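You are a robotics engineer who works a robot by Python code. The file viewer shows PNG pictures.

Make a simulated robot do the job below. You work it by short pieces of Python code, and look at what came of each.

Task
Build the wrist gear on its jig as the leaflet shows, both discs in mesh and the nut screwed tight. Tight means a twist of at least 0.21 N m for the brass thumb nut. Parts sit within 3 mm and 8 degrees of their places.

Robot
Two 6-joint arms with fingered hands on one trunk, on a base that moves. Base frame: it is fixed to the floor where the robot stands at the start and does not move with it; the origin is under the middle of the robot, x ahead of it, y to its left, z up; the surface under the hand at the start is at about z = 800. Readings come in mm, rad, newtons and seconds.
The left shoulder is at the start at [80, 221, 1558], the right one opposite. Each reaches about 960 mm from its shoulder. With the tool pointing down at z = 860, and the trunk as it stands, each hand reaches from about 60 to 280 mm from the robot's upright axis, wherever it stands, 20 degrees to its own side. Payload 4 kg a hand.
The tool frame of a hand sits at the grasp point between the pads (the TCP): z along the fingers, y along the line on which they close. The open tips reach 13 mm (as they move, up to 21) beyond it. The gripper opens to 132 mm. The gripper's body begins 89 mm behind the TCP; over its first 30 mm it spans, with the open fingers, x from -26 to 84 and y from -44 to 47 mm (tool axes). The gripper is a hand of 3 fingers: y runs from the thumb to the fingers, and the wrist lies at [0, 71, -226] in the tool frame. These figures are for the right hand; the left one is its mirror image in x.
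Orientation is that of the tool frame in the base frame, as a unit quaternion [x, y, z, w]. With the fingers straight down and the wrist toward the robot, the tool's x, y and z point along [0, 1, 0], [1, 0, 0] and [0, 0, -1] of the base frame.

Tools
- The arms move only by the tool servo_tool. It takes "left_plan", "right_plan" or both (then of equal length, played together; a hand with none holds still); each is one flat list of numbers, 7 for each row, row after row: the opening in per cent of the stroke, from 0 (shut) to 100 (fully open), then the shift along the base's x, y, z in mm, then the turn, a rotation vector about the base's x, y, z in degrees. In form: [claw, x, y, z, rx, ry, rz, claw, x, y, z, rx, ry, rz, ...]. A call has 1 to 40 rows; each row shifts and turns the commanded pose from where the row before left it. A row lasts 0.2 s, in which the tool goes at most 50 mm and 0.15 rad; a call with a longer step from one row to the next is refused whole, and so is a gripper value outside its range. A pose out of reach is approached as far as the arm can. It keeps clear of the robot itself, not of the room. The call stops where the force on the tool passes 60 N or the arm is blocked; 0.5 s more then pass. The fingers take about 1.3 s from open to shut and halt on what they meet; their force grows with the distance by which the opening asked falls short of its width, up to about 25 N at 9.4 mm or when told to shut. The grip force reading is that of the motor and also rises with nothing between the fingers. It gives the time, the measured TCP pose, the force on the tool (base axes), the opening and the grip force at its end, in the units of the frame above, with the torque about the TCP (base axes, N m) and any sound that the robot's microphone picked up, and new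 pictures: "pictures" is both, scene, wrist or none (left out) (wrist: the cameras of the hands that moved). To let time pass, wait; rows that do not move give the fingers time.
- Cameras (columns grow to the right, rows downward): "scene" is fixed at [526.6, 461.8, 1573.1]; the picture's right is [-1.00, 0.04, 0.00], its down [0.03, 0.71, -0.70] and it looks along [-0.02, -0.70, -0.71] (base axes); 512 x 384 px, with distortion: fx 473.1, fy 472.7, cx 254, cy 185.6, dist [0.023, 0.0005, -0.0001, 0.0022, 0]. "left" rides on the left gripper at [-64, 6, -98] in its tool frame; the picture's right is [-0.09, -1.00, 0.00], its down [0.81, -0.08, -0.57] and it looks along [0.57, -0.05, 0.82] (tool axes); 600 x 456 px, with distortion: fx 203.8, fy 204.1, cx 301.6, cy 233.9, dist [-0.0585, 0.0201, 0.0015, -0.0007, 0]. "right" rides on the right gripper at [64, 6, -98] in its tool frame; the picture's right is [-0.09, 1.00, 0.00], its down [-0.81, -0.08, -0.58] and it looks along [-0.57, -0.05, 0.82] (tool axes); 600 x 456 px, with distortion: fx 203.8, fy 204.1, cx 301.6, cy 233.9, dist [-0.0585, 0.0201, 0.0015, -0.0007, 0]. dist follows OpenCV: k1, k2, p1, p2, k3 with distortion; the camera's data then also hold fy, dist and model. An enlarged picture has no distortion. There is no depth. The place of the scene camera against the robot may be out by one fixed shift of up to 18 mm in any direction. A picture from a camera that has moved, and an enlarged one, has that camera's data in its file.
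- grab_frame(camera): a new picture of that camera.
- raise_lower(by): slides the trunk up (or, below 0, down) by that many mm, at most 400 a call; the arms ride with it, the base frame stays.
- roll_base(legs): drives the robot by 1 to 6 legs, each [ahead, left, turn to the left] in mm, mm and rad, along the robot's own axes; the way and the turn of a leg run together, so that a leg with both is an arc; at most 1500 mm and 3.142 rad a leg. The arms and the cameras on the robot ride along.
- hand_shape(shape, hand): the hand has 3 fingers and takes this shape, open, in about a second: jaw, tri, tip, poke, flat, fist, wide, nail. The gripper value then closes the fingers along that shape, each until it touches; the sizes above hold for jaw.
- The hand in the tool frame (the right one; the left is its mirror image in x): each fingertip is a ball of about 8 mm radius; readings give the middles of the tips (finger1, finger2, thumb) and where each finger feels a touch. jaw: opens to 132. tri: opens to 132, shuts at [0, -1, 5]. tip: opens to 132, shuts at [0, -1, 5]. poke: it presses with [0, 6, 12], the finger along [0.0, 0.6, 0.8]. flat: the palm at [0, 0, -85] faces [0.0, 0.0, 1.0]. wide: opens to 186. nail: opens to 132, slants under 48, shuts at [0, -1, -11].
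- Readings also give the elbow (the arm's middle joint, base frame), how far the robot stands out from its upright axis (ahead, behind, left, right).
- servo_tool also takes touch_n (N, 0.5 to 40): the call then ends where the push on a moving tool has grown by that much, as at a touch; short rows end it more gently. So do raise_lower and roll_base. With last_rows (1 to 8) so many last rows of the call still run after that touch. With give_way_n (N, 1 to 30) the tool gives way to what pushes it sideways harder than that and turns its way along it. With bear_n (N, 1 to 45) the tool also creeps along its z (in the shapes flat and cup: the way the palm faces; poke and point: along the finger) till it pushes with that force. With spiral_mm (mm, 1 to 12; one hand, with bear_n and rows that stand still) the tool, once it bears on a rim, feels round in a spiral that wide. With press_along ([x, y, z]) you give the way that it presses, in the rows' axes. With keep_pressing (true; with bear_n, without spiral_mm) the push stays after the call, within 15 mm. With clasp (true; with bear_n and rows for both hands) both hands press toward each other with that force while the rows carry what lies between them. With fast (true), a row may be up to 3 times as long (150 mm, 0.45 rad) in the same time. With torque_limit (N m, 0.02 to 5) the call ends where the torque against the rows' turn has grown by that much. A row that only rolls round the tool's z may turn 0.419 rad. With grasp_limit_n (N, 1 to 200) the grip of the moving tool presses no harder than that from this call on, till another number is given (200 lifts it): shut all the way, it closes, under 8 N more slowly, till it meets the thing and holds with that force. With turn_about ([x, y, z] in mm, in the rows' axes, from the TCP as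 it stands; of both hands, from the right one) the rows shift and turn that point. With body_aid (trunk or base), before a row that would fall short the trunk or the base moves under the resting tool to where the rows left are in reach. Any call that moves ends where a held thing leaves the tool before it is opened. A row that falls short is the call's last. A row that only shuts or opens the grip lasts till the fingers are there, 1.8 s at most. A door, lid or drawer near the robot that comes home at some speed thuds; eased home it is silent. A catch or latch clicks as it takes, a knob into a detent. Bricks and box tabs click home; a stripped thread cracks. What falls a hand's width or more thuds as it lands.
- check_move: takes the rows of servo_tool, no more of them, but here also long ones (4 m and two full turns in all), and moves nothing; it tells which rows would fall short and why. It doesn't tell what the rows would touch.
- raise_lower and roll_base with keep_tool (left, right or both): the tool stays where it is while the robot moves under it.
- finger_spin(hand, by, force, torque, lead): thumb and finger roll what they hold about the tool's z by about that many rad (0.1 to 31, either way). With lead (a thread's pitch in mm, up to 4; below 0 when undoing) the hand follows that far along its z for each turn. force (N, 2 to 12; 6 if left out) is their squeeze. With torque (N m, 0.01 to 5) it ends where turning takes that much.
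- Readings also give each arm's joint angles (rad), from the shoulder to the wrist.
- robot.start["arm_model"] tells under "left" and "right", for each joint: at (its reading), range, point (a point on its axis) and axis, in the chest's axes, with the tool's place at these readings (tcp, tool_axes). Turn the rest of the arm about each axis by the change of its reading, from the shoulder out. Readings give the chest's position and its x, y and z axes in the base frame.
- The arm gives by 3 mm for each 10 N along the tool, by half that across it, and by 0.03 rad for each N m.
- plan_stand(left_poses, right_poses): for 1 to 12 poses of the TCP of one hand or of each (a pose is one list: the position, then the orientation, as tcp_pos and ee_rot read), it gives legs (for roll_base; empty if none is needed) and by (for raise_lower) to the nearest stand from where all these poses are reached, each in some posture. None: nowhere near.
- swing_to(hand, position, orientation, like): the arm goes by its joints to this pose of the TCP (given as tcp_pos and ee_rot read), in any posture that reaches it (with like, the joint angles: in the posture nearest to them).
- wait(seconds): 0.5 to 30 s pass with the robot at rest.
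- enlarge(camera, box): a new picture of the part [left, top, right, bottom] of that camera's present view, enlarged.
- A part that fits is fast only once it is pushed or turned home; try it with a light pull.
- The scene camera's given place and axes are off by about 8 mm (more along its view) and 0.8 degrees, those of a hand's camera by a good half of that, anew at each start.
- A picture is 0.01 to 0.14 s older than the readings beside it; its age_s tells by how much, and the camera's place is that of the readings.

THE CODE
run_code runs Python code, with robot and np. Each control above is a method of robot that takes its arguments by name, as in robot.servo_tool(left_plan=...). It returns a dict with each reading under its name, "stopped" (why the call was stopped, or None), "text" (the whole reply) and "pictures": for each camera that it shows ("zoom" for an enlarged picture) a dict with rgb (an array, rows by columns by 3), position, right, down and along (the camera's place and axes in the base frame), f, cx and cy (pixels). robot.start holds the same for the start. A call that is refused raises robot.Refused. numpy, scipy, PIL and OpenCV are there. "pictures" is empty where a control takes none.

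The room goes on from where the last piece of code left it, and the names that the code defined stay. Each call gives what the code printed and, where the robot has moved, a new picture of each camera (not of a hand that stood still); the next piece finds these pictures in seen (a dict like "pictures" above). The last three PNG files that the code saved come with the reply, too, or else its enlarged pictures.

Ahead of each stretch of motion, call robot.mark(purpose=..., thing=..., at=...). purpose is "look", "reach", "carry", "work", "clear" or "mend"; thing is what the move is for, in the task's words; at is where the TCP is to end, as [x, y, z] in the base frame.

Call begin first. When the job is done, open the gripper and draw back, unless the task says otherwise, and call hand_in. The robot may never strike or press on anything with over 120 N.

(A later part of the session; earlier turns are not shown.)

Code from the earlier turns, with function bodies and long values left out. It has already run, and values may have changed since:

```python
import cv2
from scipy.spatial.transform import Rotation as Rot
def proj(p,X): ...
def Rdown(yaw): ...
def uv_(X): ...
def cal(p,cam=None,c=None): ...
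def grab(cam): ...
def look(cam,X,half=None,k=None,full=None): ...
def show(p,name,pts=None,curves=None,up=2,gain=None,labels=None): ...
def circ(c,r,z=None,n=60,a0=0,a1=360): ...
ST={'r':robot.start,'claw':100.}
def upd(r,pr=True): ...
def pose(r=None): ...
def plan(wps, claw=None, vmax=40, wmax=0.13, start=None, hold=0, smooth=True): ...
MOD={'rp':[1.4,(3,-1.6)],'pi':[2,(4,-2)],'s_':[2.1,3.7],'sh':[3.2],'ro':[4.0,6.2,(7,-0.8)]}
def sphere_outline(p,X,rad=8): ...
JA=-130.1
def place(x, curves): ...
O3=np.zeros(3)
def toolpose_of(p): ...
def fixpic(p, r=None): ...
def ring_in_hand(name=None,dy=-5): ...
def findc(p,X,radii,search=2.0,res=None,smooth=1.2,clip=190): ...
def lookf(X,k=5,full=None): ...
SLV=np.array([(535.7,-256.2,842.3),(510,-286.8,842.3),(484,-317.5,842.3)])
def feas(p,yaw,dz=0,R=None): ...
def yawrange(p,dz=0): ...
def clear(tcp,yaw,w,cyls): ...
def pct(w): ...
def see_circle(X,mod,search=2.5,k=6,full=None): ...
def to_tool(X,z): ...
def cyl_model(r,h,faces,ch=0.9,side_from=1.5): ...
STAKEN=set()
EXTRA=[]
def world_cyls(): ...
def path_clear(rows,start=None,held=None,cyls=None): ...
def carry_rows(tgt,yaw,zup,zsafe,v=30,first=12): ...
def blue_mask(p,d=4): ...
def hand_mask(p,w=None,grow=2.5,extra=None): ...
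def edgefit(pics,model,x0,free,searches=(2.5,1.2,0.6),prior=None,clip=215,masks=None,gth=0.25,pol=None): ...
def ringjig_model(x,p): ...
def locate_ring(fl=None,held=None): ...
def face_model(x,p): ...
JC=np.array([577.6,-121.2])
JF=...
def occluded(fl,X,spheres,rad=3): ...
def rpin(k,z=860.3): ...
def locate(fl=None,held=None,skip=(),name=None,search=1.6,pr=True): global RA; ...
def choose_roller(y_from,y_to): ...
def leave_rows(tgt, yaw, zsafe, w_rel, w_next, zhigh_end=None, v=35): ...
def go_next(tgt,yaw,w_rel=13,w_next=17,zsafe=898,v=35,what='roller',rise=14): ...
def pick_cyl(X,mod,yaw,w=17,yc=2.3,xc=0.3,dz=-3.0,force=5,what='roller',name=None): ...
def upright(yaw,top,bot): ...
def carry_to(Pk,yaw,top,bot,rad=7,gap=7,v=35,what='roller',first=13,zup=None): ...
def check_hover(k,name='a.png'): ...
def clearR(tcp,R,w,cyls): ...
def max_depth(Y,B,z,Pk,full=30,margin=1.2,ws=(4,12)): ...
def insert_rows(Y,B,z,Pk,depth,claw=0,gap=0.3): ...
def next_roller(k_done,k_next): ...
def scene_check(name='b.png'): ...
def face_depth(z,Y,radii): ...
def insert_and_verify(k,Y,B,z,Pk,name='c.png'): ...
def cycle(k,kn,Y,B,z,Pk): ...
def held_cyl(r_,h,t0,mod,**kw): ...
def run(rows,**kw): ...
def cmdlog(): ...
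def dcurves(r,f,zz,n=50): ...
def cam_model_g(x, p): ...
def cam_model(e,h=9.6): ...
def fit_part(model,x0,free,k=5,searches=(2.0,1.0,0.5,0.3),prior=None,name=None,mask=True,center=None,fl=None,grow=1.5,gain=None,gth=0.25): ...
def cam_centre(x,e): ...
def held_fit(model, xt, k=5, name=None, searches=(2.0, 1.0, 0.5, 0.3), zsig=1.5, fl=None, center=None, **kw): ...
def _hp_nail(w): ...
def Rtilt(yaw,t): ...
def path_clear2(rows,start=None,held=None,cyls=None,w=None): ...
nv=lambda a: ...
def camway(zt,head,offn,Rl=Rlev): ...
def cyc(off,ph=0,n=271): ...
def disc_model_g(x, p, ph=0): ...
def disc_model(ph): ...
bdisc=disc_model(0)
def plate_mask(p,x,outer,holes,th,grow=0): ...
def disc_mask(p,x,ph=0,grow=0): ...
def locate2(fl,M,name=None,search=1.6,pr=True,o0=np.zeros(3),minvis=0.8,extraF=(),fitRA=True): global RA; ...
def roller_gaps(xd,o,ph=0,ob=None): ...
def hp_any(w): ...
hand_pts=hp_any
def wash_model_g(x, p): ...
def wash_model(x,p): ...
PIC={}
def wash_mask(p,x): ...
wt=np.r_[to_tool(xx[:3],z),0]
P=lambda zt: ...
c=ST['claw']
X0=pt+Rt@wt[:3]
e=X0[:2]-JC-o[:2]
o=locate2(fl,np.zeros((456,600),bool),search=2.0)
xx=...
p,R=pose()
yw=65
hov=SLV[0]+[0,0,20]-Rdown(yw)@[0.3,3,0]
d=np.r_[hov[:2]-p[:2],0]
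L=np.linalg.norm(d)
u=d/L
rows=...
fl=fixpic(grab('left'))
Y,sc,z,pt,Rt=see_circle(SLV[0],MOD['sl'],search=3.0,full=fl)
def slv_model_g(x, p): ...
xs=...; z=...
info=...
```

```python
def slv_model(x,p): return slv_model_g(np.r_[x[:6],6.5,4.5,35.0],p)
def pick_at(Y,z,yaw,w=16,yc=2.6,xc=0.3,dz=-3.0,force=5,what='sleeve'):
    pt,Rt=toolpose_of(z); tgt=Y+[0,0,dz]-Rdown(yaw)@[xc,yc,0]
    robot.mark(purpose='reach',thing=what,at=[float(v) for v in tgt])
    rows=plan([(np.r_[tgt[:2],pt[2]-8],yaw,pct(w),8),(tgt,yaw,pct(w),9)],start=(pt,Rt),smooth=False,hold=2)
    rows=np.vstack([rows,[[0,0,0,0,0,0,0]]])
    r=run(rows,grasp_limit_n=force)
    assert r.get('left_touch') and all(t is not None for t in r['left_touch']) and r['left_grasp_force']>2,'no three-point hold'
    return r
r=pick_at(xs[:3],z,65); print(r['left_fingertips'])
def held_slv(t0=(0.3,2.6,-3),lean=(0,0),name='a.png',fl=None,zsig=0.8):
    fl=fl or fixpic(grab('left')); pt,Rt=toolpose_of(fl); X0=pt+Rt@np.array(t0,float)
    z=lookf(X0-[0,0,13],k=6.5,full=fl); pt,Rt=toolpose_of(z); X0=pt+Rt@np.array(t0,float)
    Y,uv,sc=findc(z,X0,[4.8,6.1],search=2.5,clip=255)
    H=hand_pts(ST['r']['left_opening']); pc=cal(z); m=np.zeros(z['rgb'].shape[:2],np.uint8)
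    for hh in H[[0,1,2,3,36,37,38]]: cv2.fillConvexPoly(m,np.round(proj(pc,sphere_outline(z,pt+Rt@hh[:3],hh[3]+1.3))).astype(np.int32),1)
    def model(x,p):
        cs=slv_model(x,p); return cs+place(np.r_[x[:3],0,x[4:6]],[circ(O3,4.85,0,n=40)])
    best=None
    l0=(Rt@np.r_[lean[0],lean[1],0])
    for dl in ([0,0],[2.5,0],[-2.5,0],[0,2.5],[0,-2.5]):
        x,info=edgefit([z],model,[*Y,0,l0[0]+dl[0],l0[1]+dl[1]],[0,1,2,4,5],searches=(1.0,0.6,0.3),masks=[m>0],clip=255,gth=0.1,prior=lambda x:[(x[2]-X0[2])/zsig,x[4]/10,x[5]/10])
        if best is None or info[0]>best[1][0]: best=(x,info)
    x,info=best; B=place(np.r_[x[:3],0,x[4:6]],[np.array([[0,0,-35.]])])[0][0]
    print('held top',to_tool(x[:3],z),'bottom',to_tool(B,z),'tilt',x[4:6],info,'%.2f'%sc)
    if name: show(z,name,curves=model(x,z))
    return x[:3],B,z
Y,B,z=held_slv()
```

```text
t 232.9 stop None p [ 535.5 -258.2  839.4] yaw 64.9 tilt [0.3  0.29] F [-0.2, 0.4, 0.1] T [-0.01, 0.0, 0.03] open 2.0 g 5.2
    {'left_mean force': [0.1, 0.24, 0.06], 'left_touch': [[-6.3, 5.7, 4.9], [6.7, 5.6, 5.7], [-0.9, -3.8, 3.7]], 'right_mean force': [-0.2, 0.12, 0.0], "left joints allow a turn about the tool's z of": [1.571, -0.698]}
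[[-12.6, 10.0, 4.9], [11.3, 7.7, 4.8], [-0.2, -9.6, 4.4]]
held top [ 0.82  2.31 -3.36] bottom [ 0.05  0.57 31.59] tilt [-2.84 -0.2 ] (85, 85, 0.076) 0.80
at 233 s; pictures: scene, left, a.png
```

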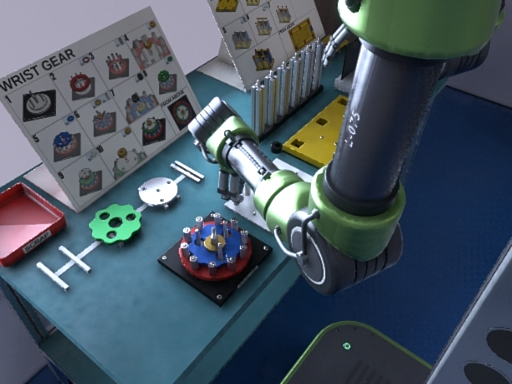

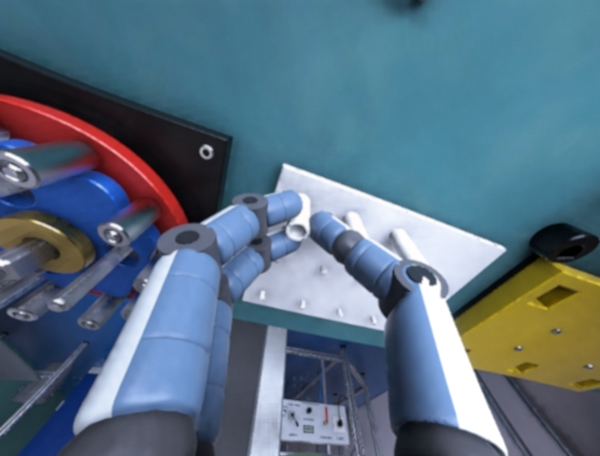

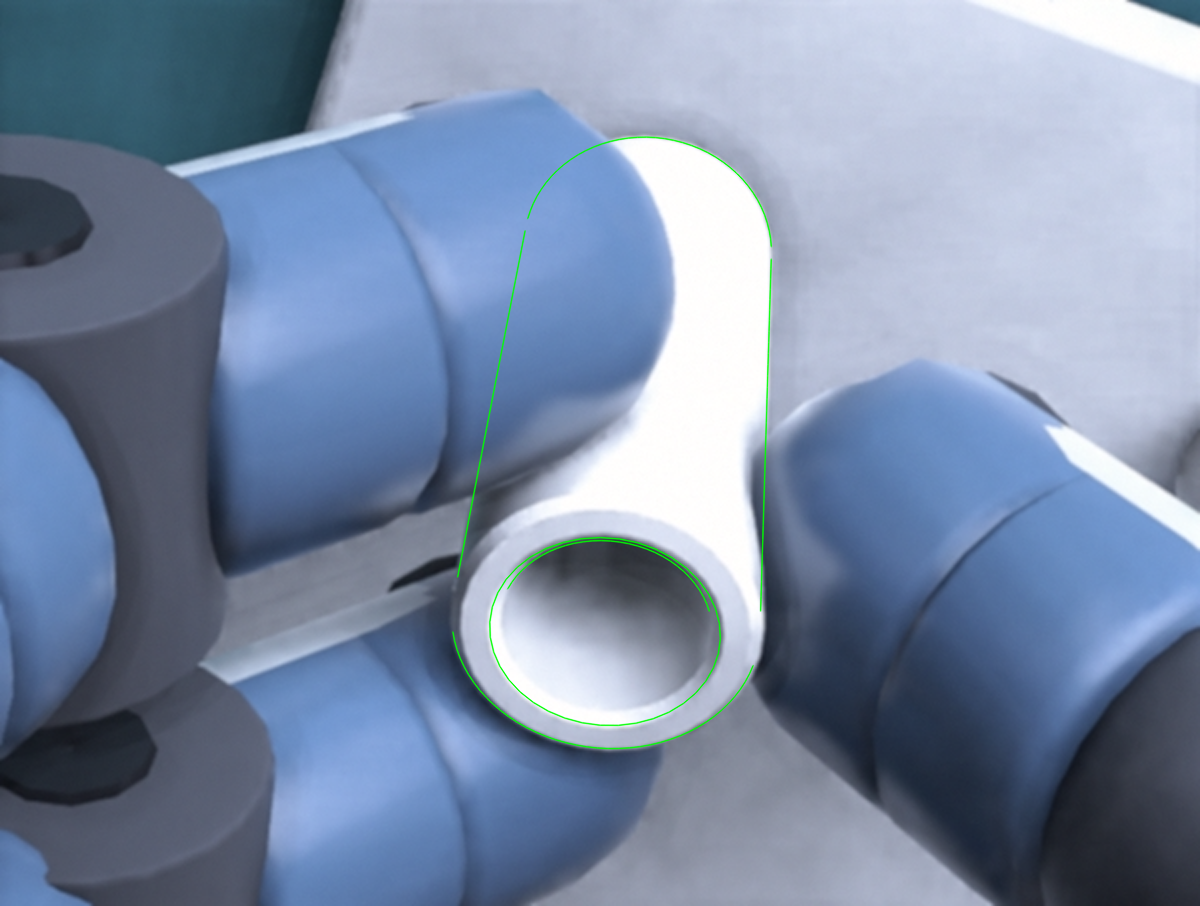

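```python
STAKEN.add(0); MOD['sl']=[4.8,6.1]
SPLACED=set()
def slv_mask(p,Y,B):
    m=np.zeros(p['rgb'].shape[:2],np.uint8); q=np.vstack([proj(cal(p),circ(Y,7)),proj(cal(p),circ(B,7))])
    cv2.fillConvexPoly(m,cv2.convexHull(np.round(q).astype(np.int32)),1); return m>0
def hover_meas(pin,top,lean_from=None,name='a.png'):
    global fl
    fl=fixpic(grab('left')); pt,Rt=toolpose_of(fl)
    l=(0,0)
    Y,B,z=held_slv(top,l,name=name,fl=fl)
    o=locate2(fl,slv_mask(fl,Y,B),search=2.5,name='b.png'); Pk=JF[pin]+o
    mine=[q for q in locate2.ob if q[0]==pin]
    if mine:
        Cc=cal(fl)['position']; d=mine[0][2]; Pd=Cc+d*(Pk[2]-Cc[2])/d[2]; print('pin direct - model',(Pd-Pk)[:2]); Pk=(Pk+Pd)/2
    print('bottom - pin',B-Pk)
    return Y,B,z,Pk
top=to_tool(Y,z); bot=to_tool(B,z)
r=carry_to(JF['pinC']+[0,0.5,0],65,top,bot,rad=6.5,gap=7,what='sleeve',first=14)
Y,B,z,Pk=hover_meas('pinC',top)
print(max_depth(Y,B,z,Pk,full=48))
```

```text
path 11 921.8106986274704 0.6 861.4 [ 7. 12. 25. 23. 15.  7.  6.  8.  7.  7.  7.]
t 235.3 stop None p [567.7 -93.1 916.1] yaw 65.0 tilt [0.17 2.9 ] F [-0.3, -0.4, 1.1] T [-0.02, 0.01, -0.03] open 1.1 g 5.0
    {'left_mean force': [0.39, 0.21, 0.31], 'left_touch': [[-6.1, 6.1, 4.4], [6.1, 4.6, 5.0], [-0.7, -3.0, 4.1]], 'right_mean force': [0.3, -0.39, 0.26], "left joints allow a turn about the tool's z of": [0.698, -0.873]}
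held top [ 0.18  2.44 -3.58] bottom [-0.68  1.14 31.38] tilt [ 0.38 -0.59] (93, 94, 0.058) 0.86
locate off [ 0.91  0.03 -0.27] RA 50.16 ['pinB', 'pinA', 'shaft', 's_top', 's_bot', 'r0', 'r1', 'r4', 'r5', 'r6', 'r7', 'r8', 'r9'] res [0.2 0.1 0.3 0.4 0.4 0.1 0.  0.1 0.2 0.1 0.1 0.5 0.5]
bottom - pin [1.74 0.84 5.84]
(np.float64(40.5), np.float64(1.2277130152338351))
at 235 s; pictures: scene, left, a.png, b.png
```

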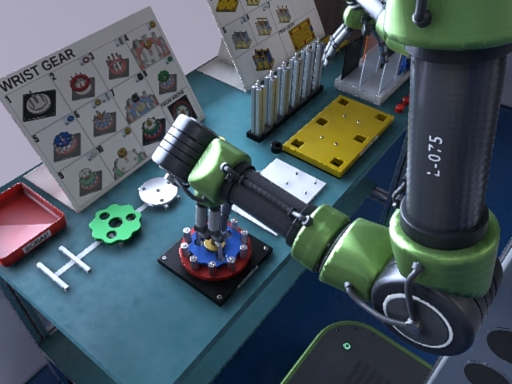

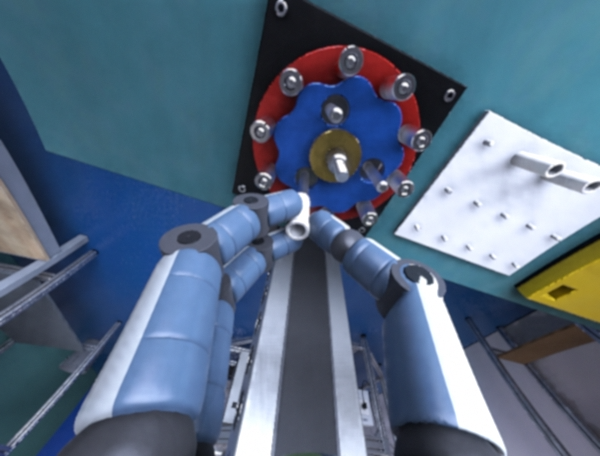

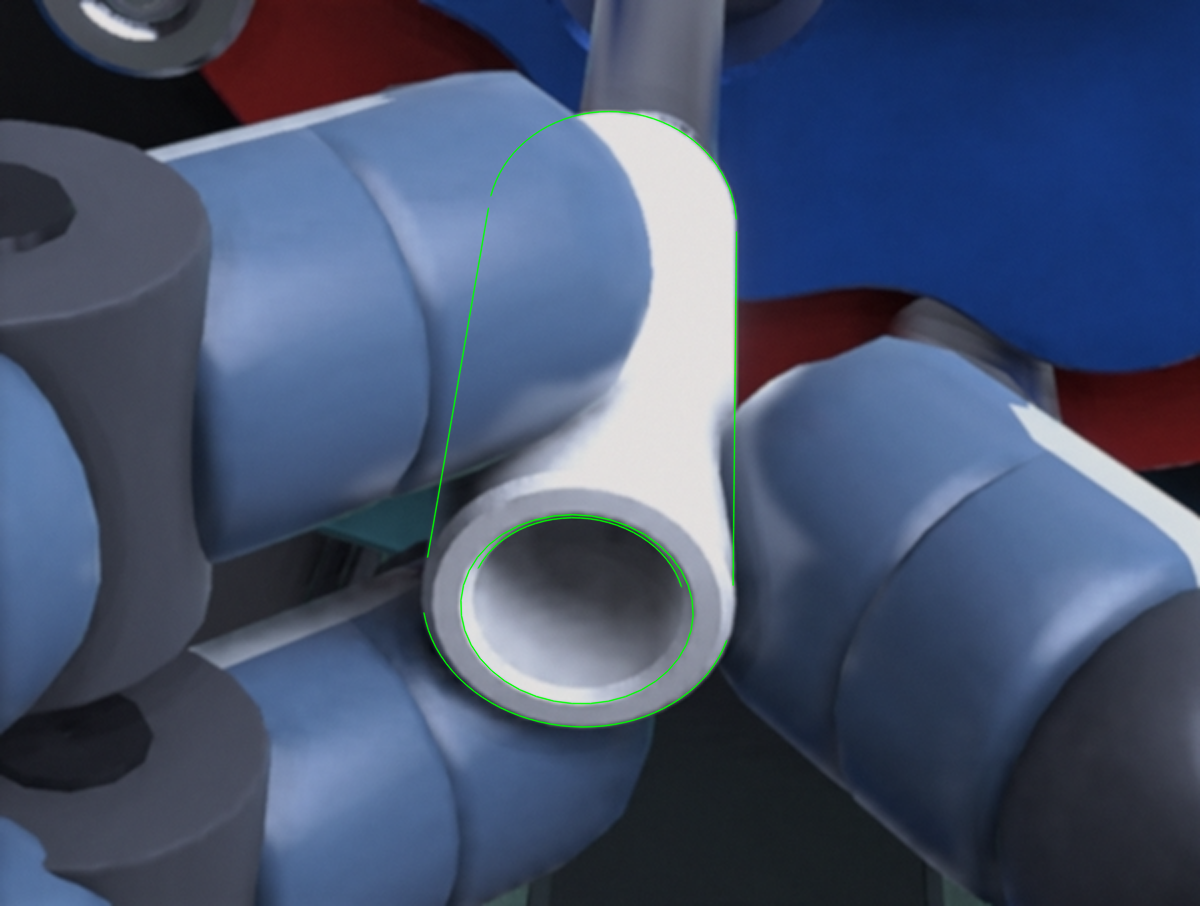

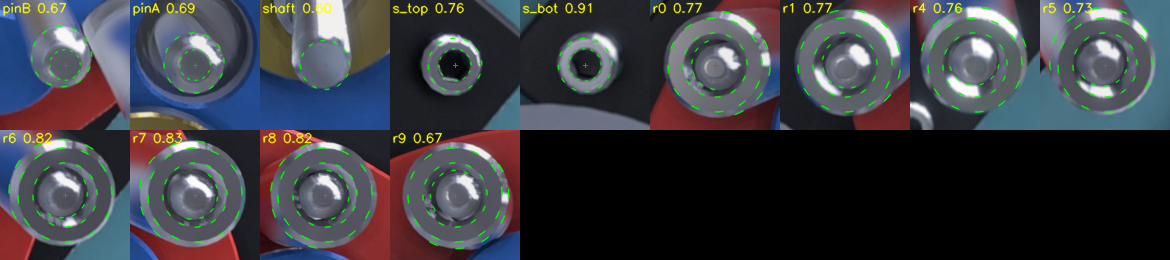

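```python
o=Pk-JF['pinC']
xx,info,zz=fit_part(bdisc,[*(JC+o[:2]+3*nv(JA)),840.3+o[2],JA+119,0,0],[0,1,3],k=2.6,fl=fl,searches=(1.0,0.6,0.3)); print('blue',xx[:2]-o[:2]-JC-3*nv(JA),xx[3]-JA-120,info)
print('hole-pin',[round(float(np.linalg.norm(xx[:2]+32*nv(xx[3]+120*i)-JF[k][:2]-o[:2])),2) for i,k in enumerate(('pinA','pinC','pinB'))])
rows=insert_rows(Y,B,z,Pk,40.5); print(rows[:,1:])
r=run(rows,touch_n=3)
fl=fixpic(grab('left')); Y2,B2,z2=held_slv(to_tool(Y,z),name='a.png',fl=fl); o=locate2(fl,slv_mask(fl,Y2,B2),search=2.5); print('top',Y2-o-JF['pinC'],'bottom',B2-o-JF['pinC'])
z3=look('scene',np.r_[JC,850],k=4.8); show(z3,'c.png')
```

```text
blue [0.47 0.4 ] -1.0452527589282568 (136, 180, 0.126)
hole-pin [2.93, 1.93, 2.44]
[[-0.71 -0.32 -1.66 -0.19  0.29  0.  ]
 [-0.71 -0.32 -1.66 -0.19  0.29  0.  ]
 [ 0.    0.   -2.5   0.    0.    0.  ]
 [ 0.    0.   -2.5   0.    0.    0.  ]
 [ 0.    0.   -2.5   0.    0.    0.  ]
 [ 0.    0.   -4.6   0.    0.    0.  ]
 [ 0.    0.   -4.6   0.    0.    0.  ]
 [ 0.    0.   -4.6   0.    0.    0.  ]
 [ 0.    0.   -4.6   0.    0.    0.  ]
 [ 0.    0.   -4.6   0.    0.    0.  ]
 [ 0.    0.   -4.6   0.    0.    0.  ]
 [ 0.    0.   -4.6   0.    0.    0.  ]
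 [ 0.    0.   -2.    0.    0.    0.  ]
 [ 0.    0.   -1.    0.    0.    0.  ]
 [ 0.    0.    0.    0.    0.    0.  ]]
t 238.5 stop None p [564.9 -92.6 872.1] yaw 65.0 tilt [-0.51  2.46] F [0.6, 0.7, 0.4] T [0.02, -0.02, 0.01] open 0.9 g 4.9
    {'left_touch': [[-6.6, 6.6, 5.5], [6.1, 4.6, 5.0], [-0.9, -3.1, 4.2]], "left joints allow a turn about the tool's z of": [0.873, -0.873]}
held top [-0.11  2.64 -3.94] bottom [-0.78  1.45 31.04] tilt [0.25 0.24] (84, 84, 0.06) 0.80
locate off [ 0.77  0.21 -0.06] RA 50.14 ['pinB', 'pinA', 'shaft', 's_top', 'r0', 'r5', 'r6', 'r7', 'r8', 'r9'] res [0.2 0.1 0.5 0.2 0.1 0.2 0.2 0.1 0.5 0.5]
top [-0.5  -0.13 -3.9 ] bottom [ -0.65   0.02 -38.9 ]
at 239 s; pictures: scene, left, a.png, c.png
```

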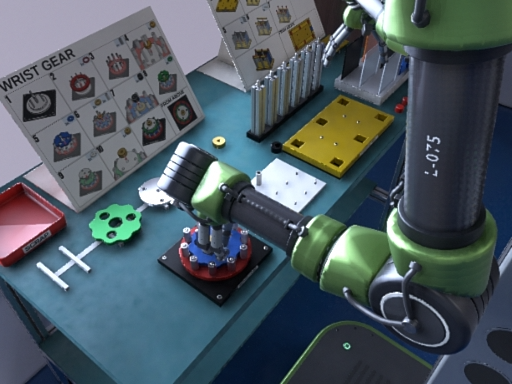

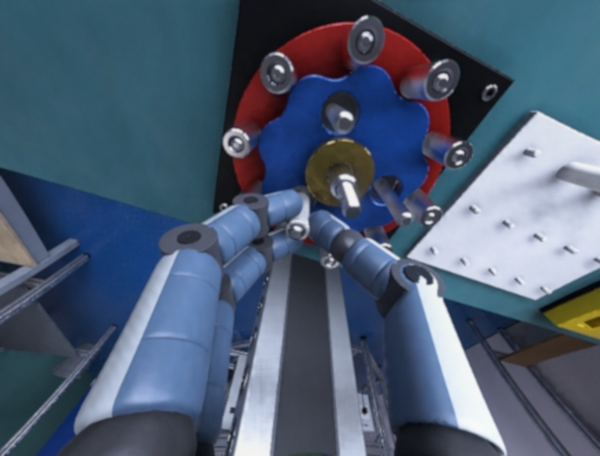

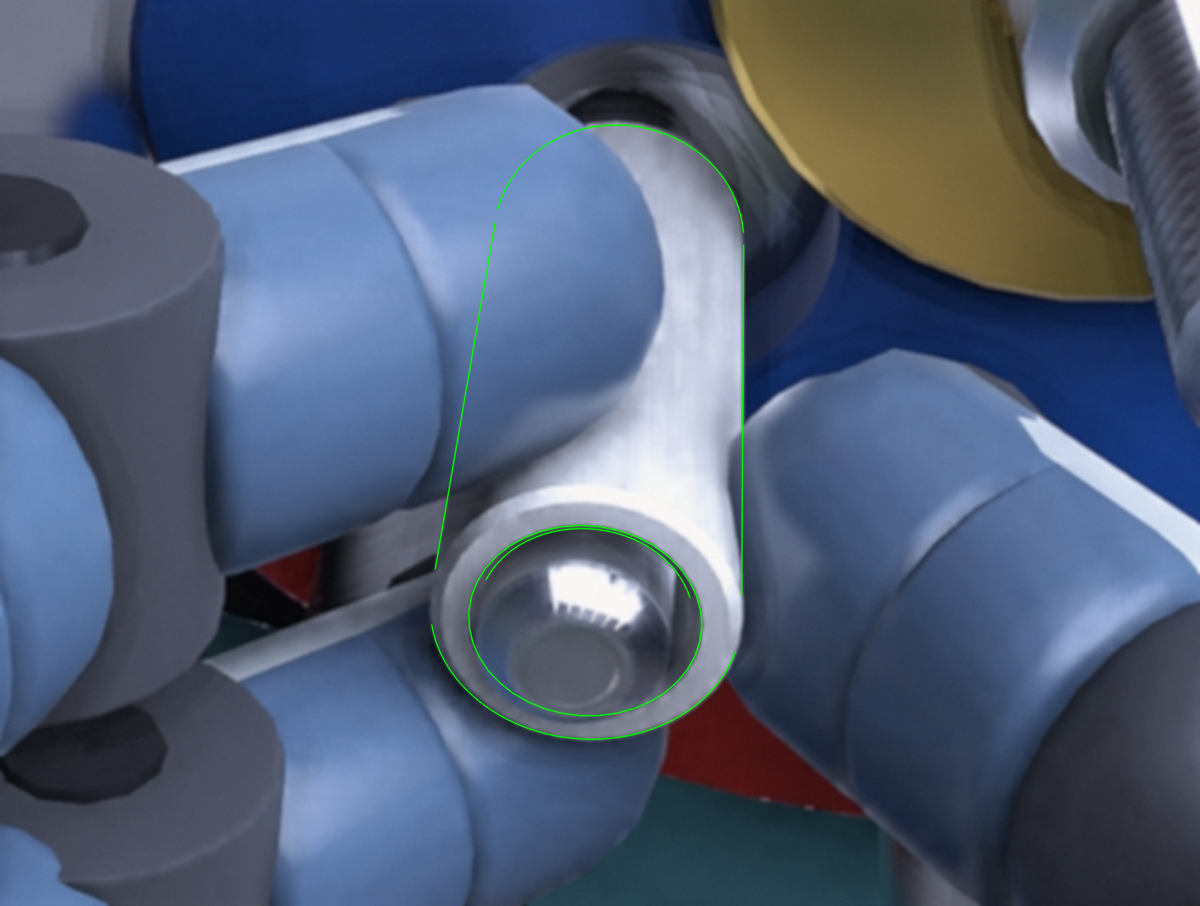

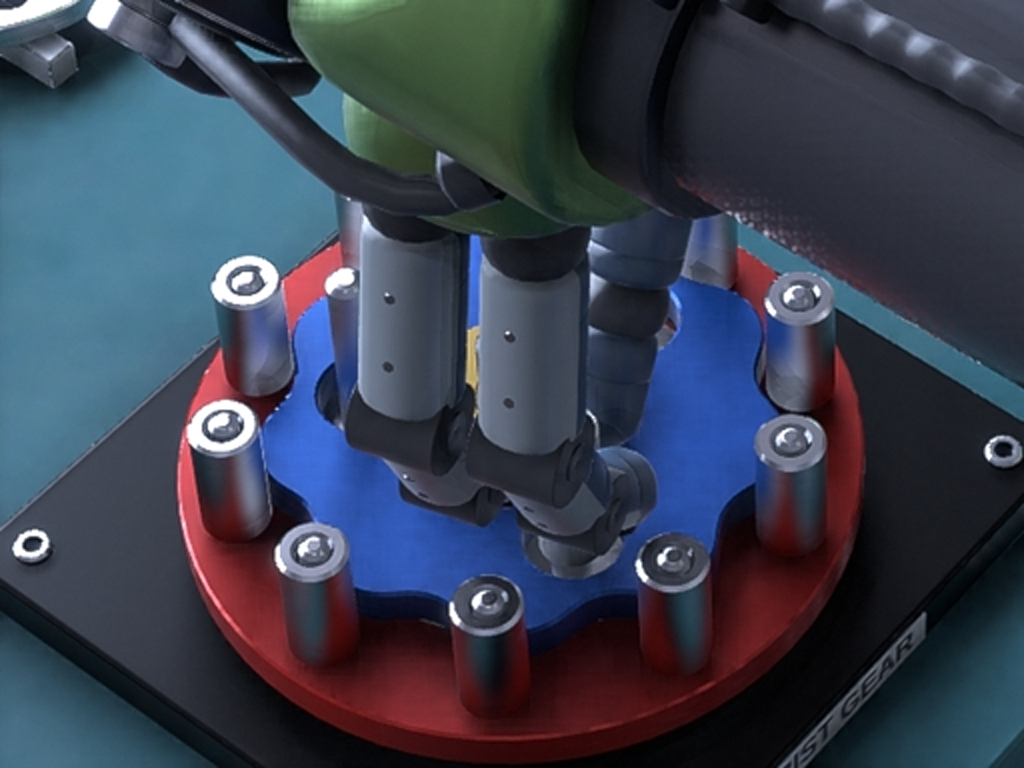

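```python
ST['thing']='sleeve'; EXTRA.append([*JF['pinC'][:2],866.5,6.5]); SPLACED.add('pinC')
SLV2=SLV+np.r_[xs[:2]-SLV[0][:2],0]
hov=SLV2[1]+[0,0,20]-Rdown(65)@[0.3,1.0,0]
r=go_next(hov,65,w_rel=11,w_next=17,what='sleeve',rise=22)
z3=look('scene',np.r_[JC,850],k=6); show(z3,'c.png',curves=[circ(np.r_[JF['pinC'][:2]+[-0.35,0.5],866.3],6.2)])
def see_slv(X,name='a.png'):
    global fl
    fl=fixpic(grab('left'))
    best=None
    for dd in ([0,0],[1.5,0],[-1.5,0],[0,1.5],[0,-1.5]):
        x,info,z=fit_part(slv_model,[X[0]+dd[0],X[1]+dd[1],X[2],0,0,0],[0,1],k=6,fl=fl,gth=0.1,searches=(1.5,0.8,0.4),grow=1,center=X)
        if best is None or info[0]>best[1][0]: best=(x,info,z)
    x,info,z=best; show(z,name,curves=slv_model(x,z)); print('sleeve',x[:3],x[:3]-X,info,to_tool(x[:3],z)); return x[:3],info,z
Ys,info,z=see_slv(SLV2[1])
```

```text
path 13 912 0.3 [ 2.  7. 10. 11.  8. 14. 20. 27. 21. 13. 11. 11. 11.]
t 239.6 stop None p [564.6 -92.5 871.7] yaw 64.9 tilt [-0.48  2.57] F [-0.7, -0.3, -0.3] T [-0.01, 0.0, 0.02] open 12.7 g 0.0
    {'left_mean force': [0.13, 0.01, 0.08], 'right_mean force': [0.26, -0.02, -0.06], "left joints allow a turn about the tool's z of": [0.873, -0.873]}
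t 242.4 stop None p [ 510.7 -289.   864.5] yaw 65.0 tilt [0.07 0.34] F [-0.1, -0.4, -0.8] T [0.01, 0.0, 0.0] open 17.2 g 0.0
    {'left_mean force': [0.46, -0.08, -0.45], 'right_mean force': [0.31, 0.18, -0.08], "left joints allow a turn about the tool's z of": [1.571, -0.524]}
sleeve [ 510.44 -287.17  842.3 ] [-0.73 -0.43  0.  ] (120, 120, 0.081) [ 1.41  1.58 21.43]
at 242 s; pictures: scene, left, c.png, a.png
```

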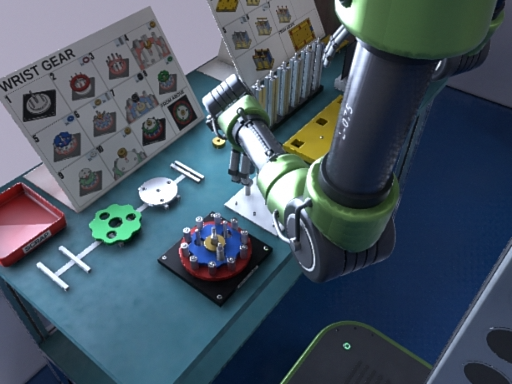

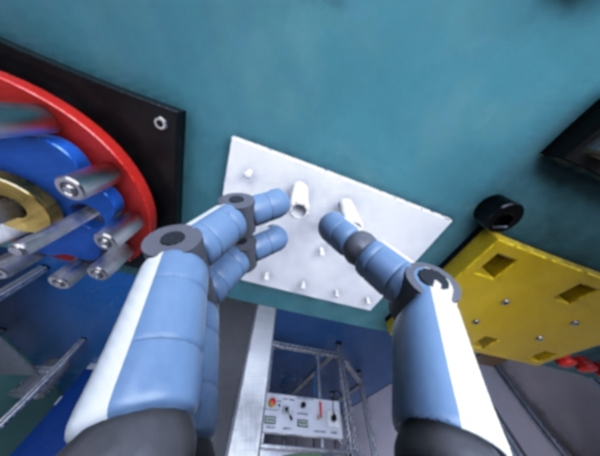

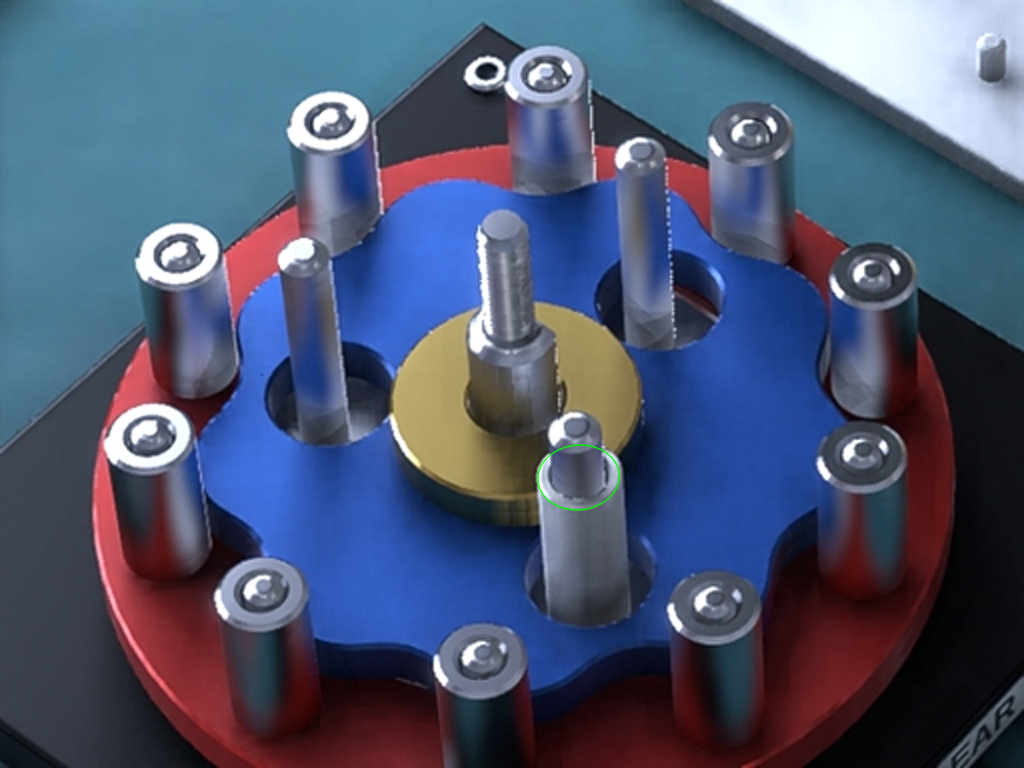

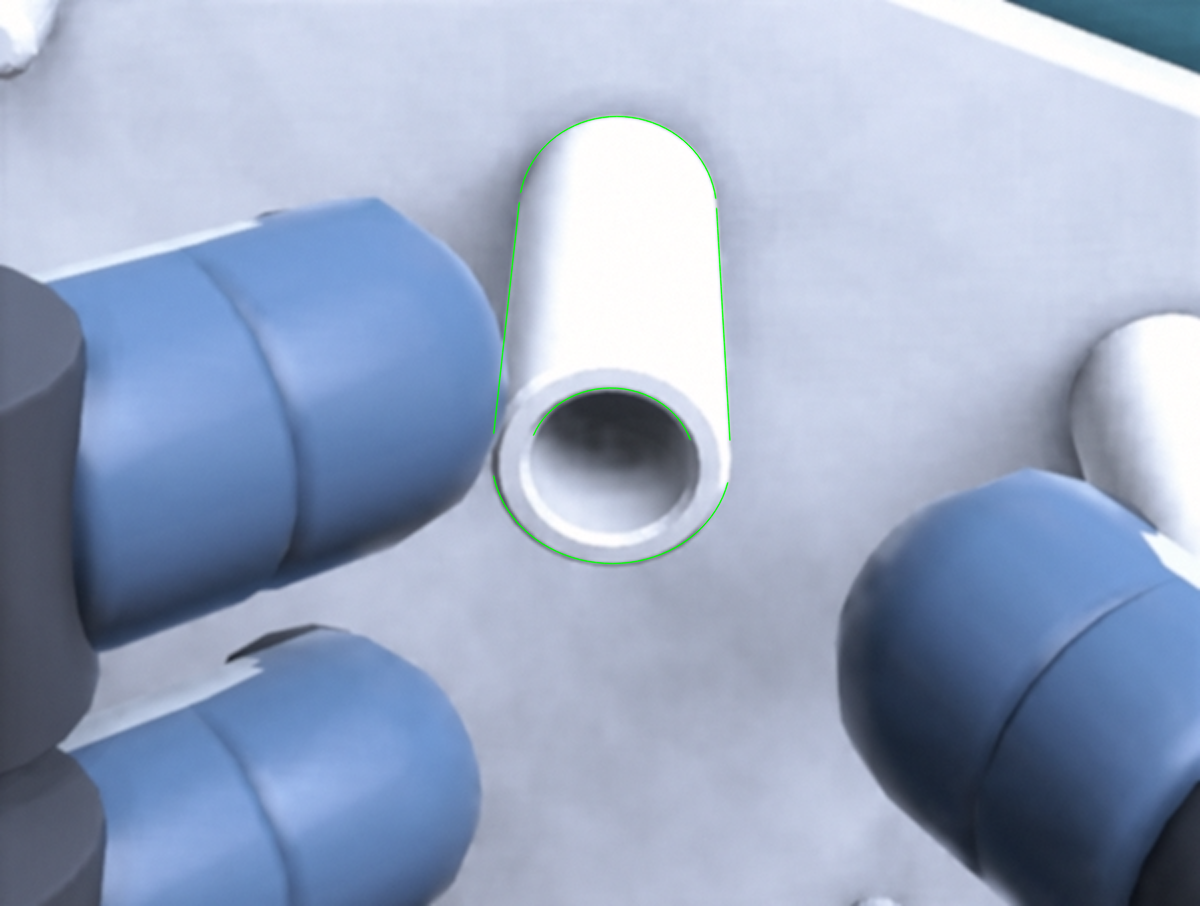

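```python
PIC['bc2']=lookf([435,-437,812],k=6,full=fl); PIC['full_s1']=fl
r=pick_at(Ys,z,65); STAKEN.add(1)
Y,B,z=held_slv(name=None); top=to_tool(Y,z); bot=to_tool(B,z)
bot=0.5*bot+0.5*(top+[-0.8,-1.3,34.96])
r=carry_to(JF['pinA']+[0,0.3,0],65,top,bot,rad=6.5,gap=7,what='sleeve',first=14)
Y,B,z,Pk=hover_meas('pinA',top)
dmax=max_depth(Y,B,z,Pk,full=48); print(dmax)
```

```text
t 244.7 stop None p [ 508.4 -288.4  836.6] yaw 65.0 tilt [ 0.22 -0.05] F [-0.1, -0.7, 0.9] T [0.01, -0.03, -0.01] open 2.9 g 5.4
    {'left_mean force': [-0.16, -0.35, 0.07], 'left_touch': [[-6.1, 5.9, 4.2], [6.2, 5.8, 4.2], [-0.7, -3.4, 4.0]], 'right_mean force': [-0.18, -0.02, 0.03], "left joints allow a turn about the tool's z of": [1.92, -0.524]}
held top [ 2.2   2.51 -3.71] bottom [ 1.17  0.54 31.22] tilt [-3.73 -0.31] (80, 80, 0.118) 0.70
path 12 921.4163040815881 0.6 858.6 [ 5.  9. 22. 50. 35. 26. 27. 15.  9.  7.  7.  7.]
t 247.3 stop None p [ 609.4 -130.5  918.1] yaw 65.0 tilt [-0.66  2.84] F [0.7, 0.7, -0.1] T [0.0, 0.01, 0.02] open 3.0 g 5.1
    {'left_mean force': [0.16, 0.15, 0.08], 'left_touch': [[-6.0, 5.9, 5.5], [6.8, 6.1, 4.5], [0.0, -2.4, 4.2]], 'right_mean force': [0.25, -0.02, -0.21], "left joints allow a turn about the tool's z of": [0.698, -0.873]}
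held top [ 1.2   3.05 -4.64] bottom [ 1.56  0.31 30.25] tilt [-0.94  3.12] (99, 100, 0.09) 0.65
locate off [ 0.03  0.96 -0.55] RA 50.12 ['s_top', 's_left', 'r3', 'r6', 'r7', 'r8', 'r9'] res [0.2 0.4 0.1 0.4 0.4 0.6 0.1]
bottom - pin [-1.36 -1.7   8.48]
(np.float64(41.0), np.float64(1.4030239919763243))
at 247 s; pictures: scene, left, a.png, b.png
```

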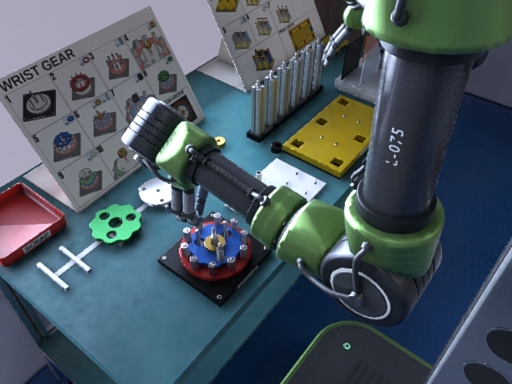

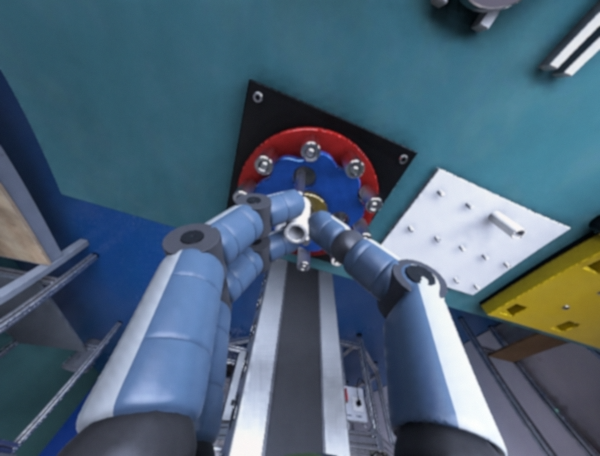

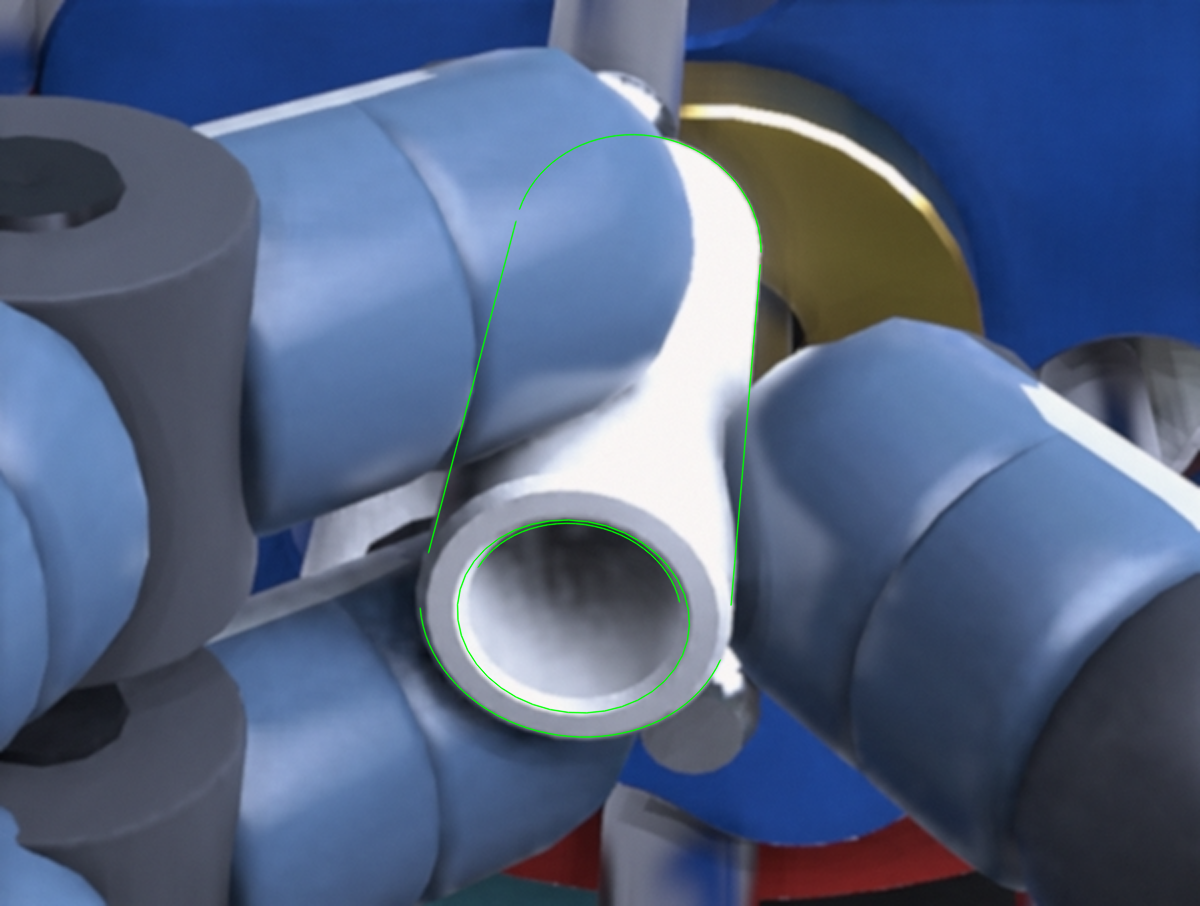

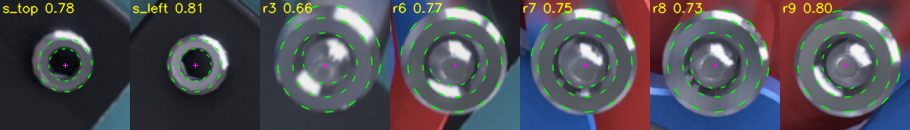

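```python
rows=insert_rows(Y,B,z,Pk,41.0)
r=run(rows,touch_n=3)
fl=fixpic(grab('left')); Y2,B2,z2=held_slv(to_tool(Y,z),name='a.png',fl=fl); o=locate2(fl,slv_mask(fl,Y2,B2),search=2.5); print('top',Y2-o-JF['pinA'],'bottom',B2-o-JF['pinA'])
z3=look('scene',np.r_[JC,850],k=4.8); show(z3,'c.png')
```

```text
t 249.2 stop stopped in row 7 (left hand): the force on the tool changed by as much as was asked; the commanded pose now lies on the row's line, as far along as the tool got p [ 610.8 -130.1  905.4] yaw 65.3 tilt [2.36 3.82] F [0.4, 0.1, 0.0] T [0.03, -0.01, 0.02] open 3.4 g 4.5
    {'left_touch': [[-5.9, 6.2, 4.6], [6.2, 4.8, 4.9], [-0.3, -2.6, 3.9]], "left joints allow a turn about the tool's z of": [0.698, -0.873], 'stopped in row 7 (left hand)': "the force on the tool changed by as much as was asked; the commanded pose now lies on the row's line, as far along as the tool got"}
held top [ 0.98  3.25 -5.41] bottom [ 2.33  0.71 29.47] tilt [0.97 1.33] (106, 109, 0.088) 0.62
locate off [-0.9   0.6  -0.71] RA 50.14 ['shaft', 's_top', 's_left', 'r3', 'r4', 'r6', 'r7', 'r8', 'r9'] res [0.3 0.1 0.4 0.1 0.3 0.4 0.3 0.5 0.1]
top [ 3.29 -0.95 33.05] bottom [ 2.48 -0.36 -1.93]
at 249 s; pictures: scene, left, a.png, c.png
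```

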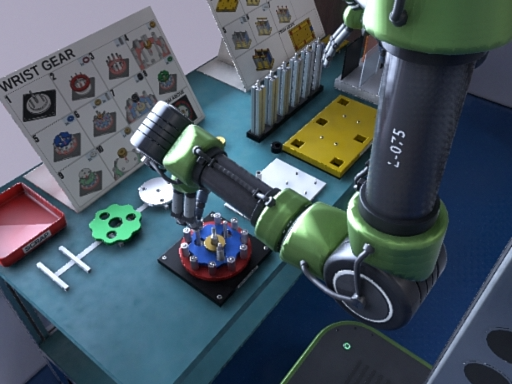

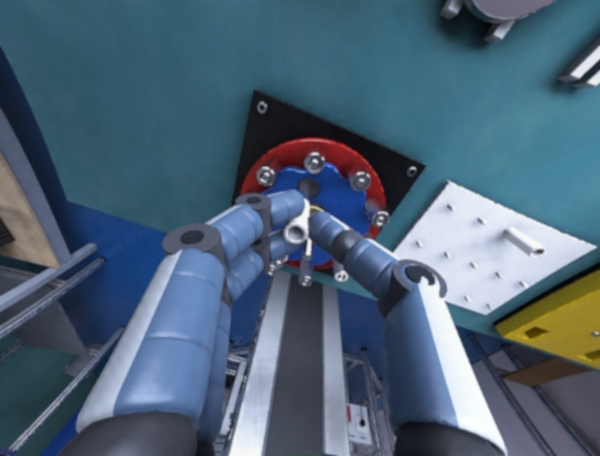

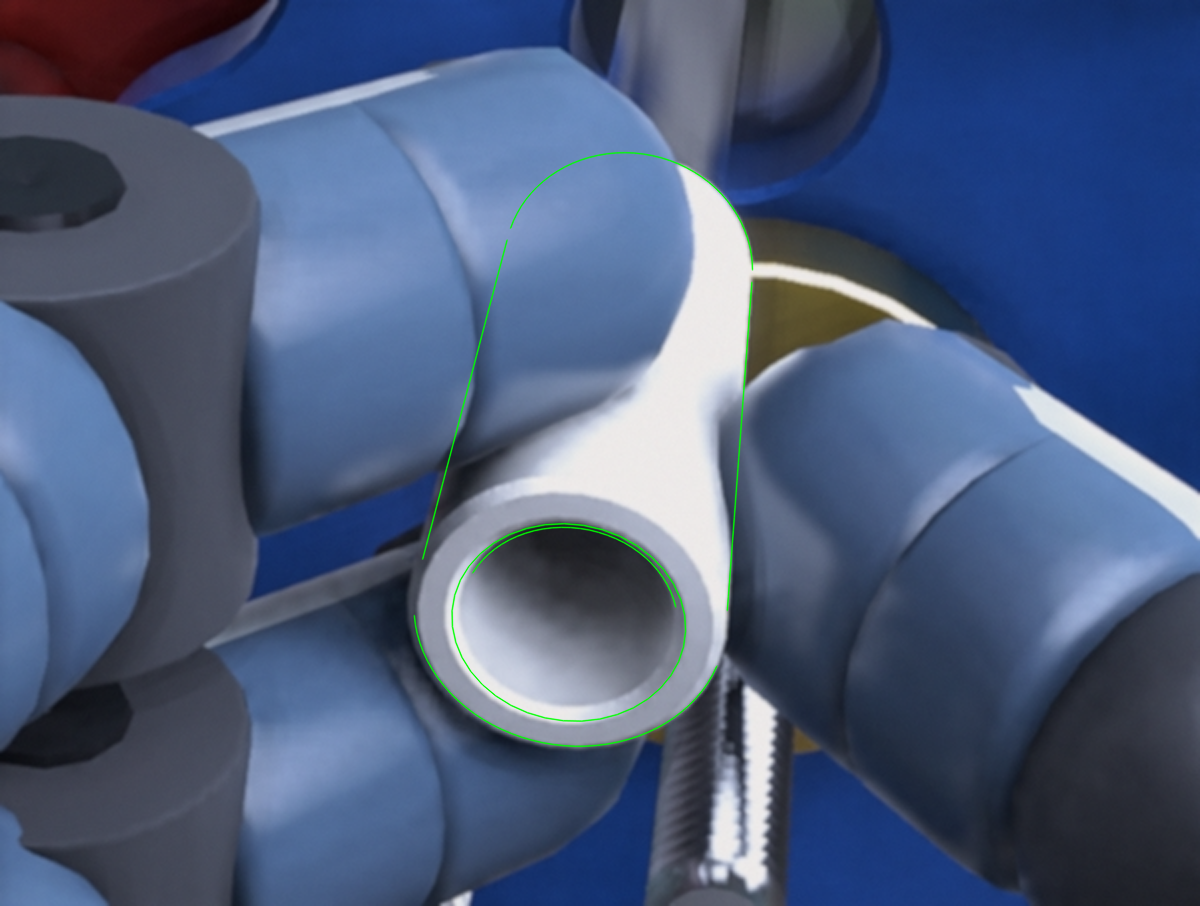

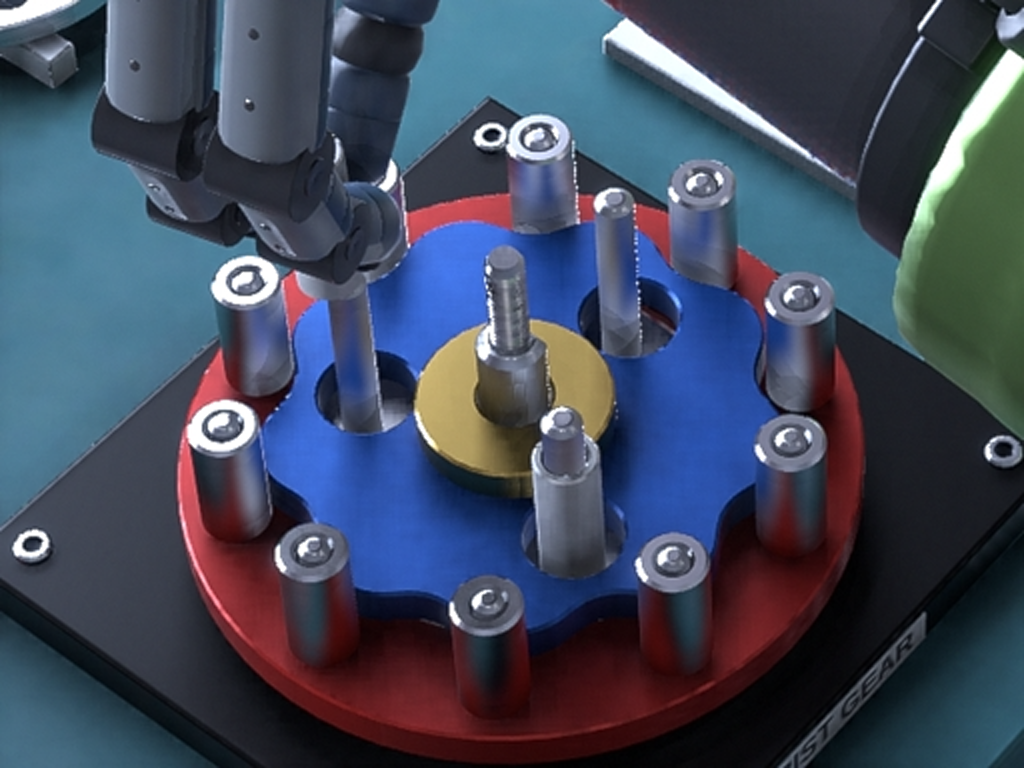

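```python
pt,Rt=toolpose_of(z2); Pk=JF['pinA']+o
ax=(Y2-B2)/np.linalg.norm(Y2-B2); w=np.cross(ax,[0,0,1.]); Rc=Rot.from_rotvec(w).as_matrix()
d=(np.r_[Pk[:2]+[-0.1,0],B2[2]+0.8]+Rc@(pt-B2))-pt; print(d,np.degrees(w))
rows=[[0,*d,*np.degrees(w)],[0,0,0,-1.5,0,0,0],[0,0,0,-2,0,0,0],[0,0,0,-2.5,0,0,0]]+[[0,0,0,-4.4,0,0,0]]*7+[[0,0,0,-2,0,0,0],[0,0,0,-1,0,0,0],[0,0,0,0,0,0,0]]
robot.mark(purpose='carry',thing='sleeve',at=[float(v) for v in pt+d-[0,0,40]])
r=run(rows,touch_n=3)
fl=fixpic(grab('left')); Y2,B2,z2=held_slv(to_tool(Y2,z2),name='a.png',fl=fl); o=locate2(fl,slv_mask(fl,Y2,B2),search=2.5); print('top',Y2-o-JF['pinA'],'bottom',B2-o-JF['pinA'])
z3=look('scene',np.r_[JC,850],k=4.8); show(z3,'c.png')
```

```text
[-3.26  0.86  0.86] [-0.97 -1.33  0.  ]
t 252.2 stop None p [ 608.  -128.2  867.1] yaw 65.2 tilt [4.   2.75] F [-0.7, -2.6, -0.1] T [-0.02, 0.0, 0.03] open 2.9 g 5.2
    {'left_touch': [[-6.6, 5.6, 5.1], [5.9, 4.1, 5.2], [0.0, -2.5, 4.2]], "left joints allow a turn about the tool's z of": [1.047, -0.873]}
held top [ 0.42  2.65 -6.11] bottom [ 1.68  0.06 28.77] tilt [-0.24 -0.34] (83, 83, 0.108) 0.74
locate off [ 0.18  0.26 -0.51] RA 50.09 ['pinB', 'shaft', 's_top', 's_left', 'r2', 'r3', 'r4', 'r7', 'r8'] res [0.2 0.3 0.3 0.2 0.1 0.1 0.3 0.4 0.6]
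top [-0.26  0.63 -4.97] bottom [ -0.05   0.49 -39.97]
at 252 s; pictures: scene, left, a.png, c.png
```

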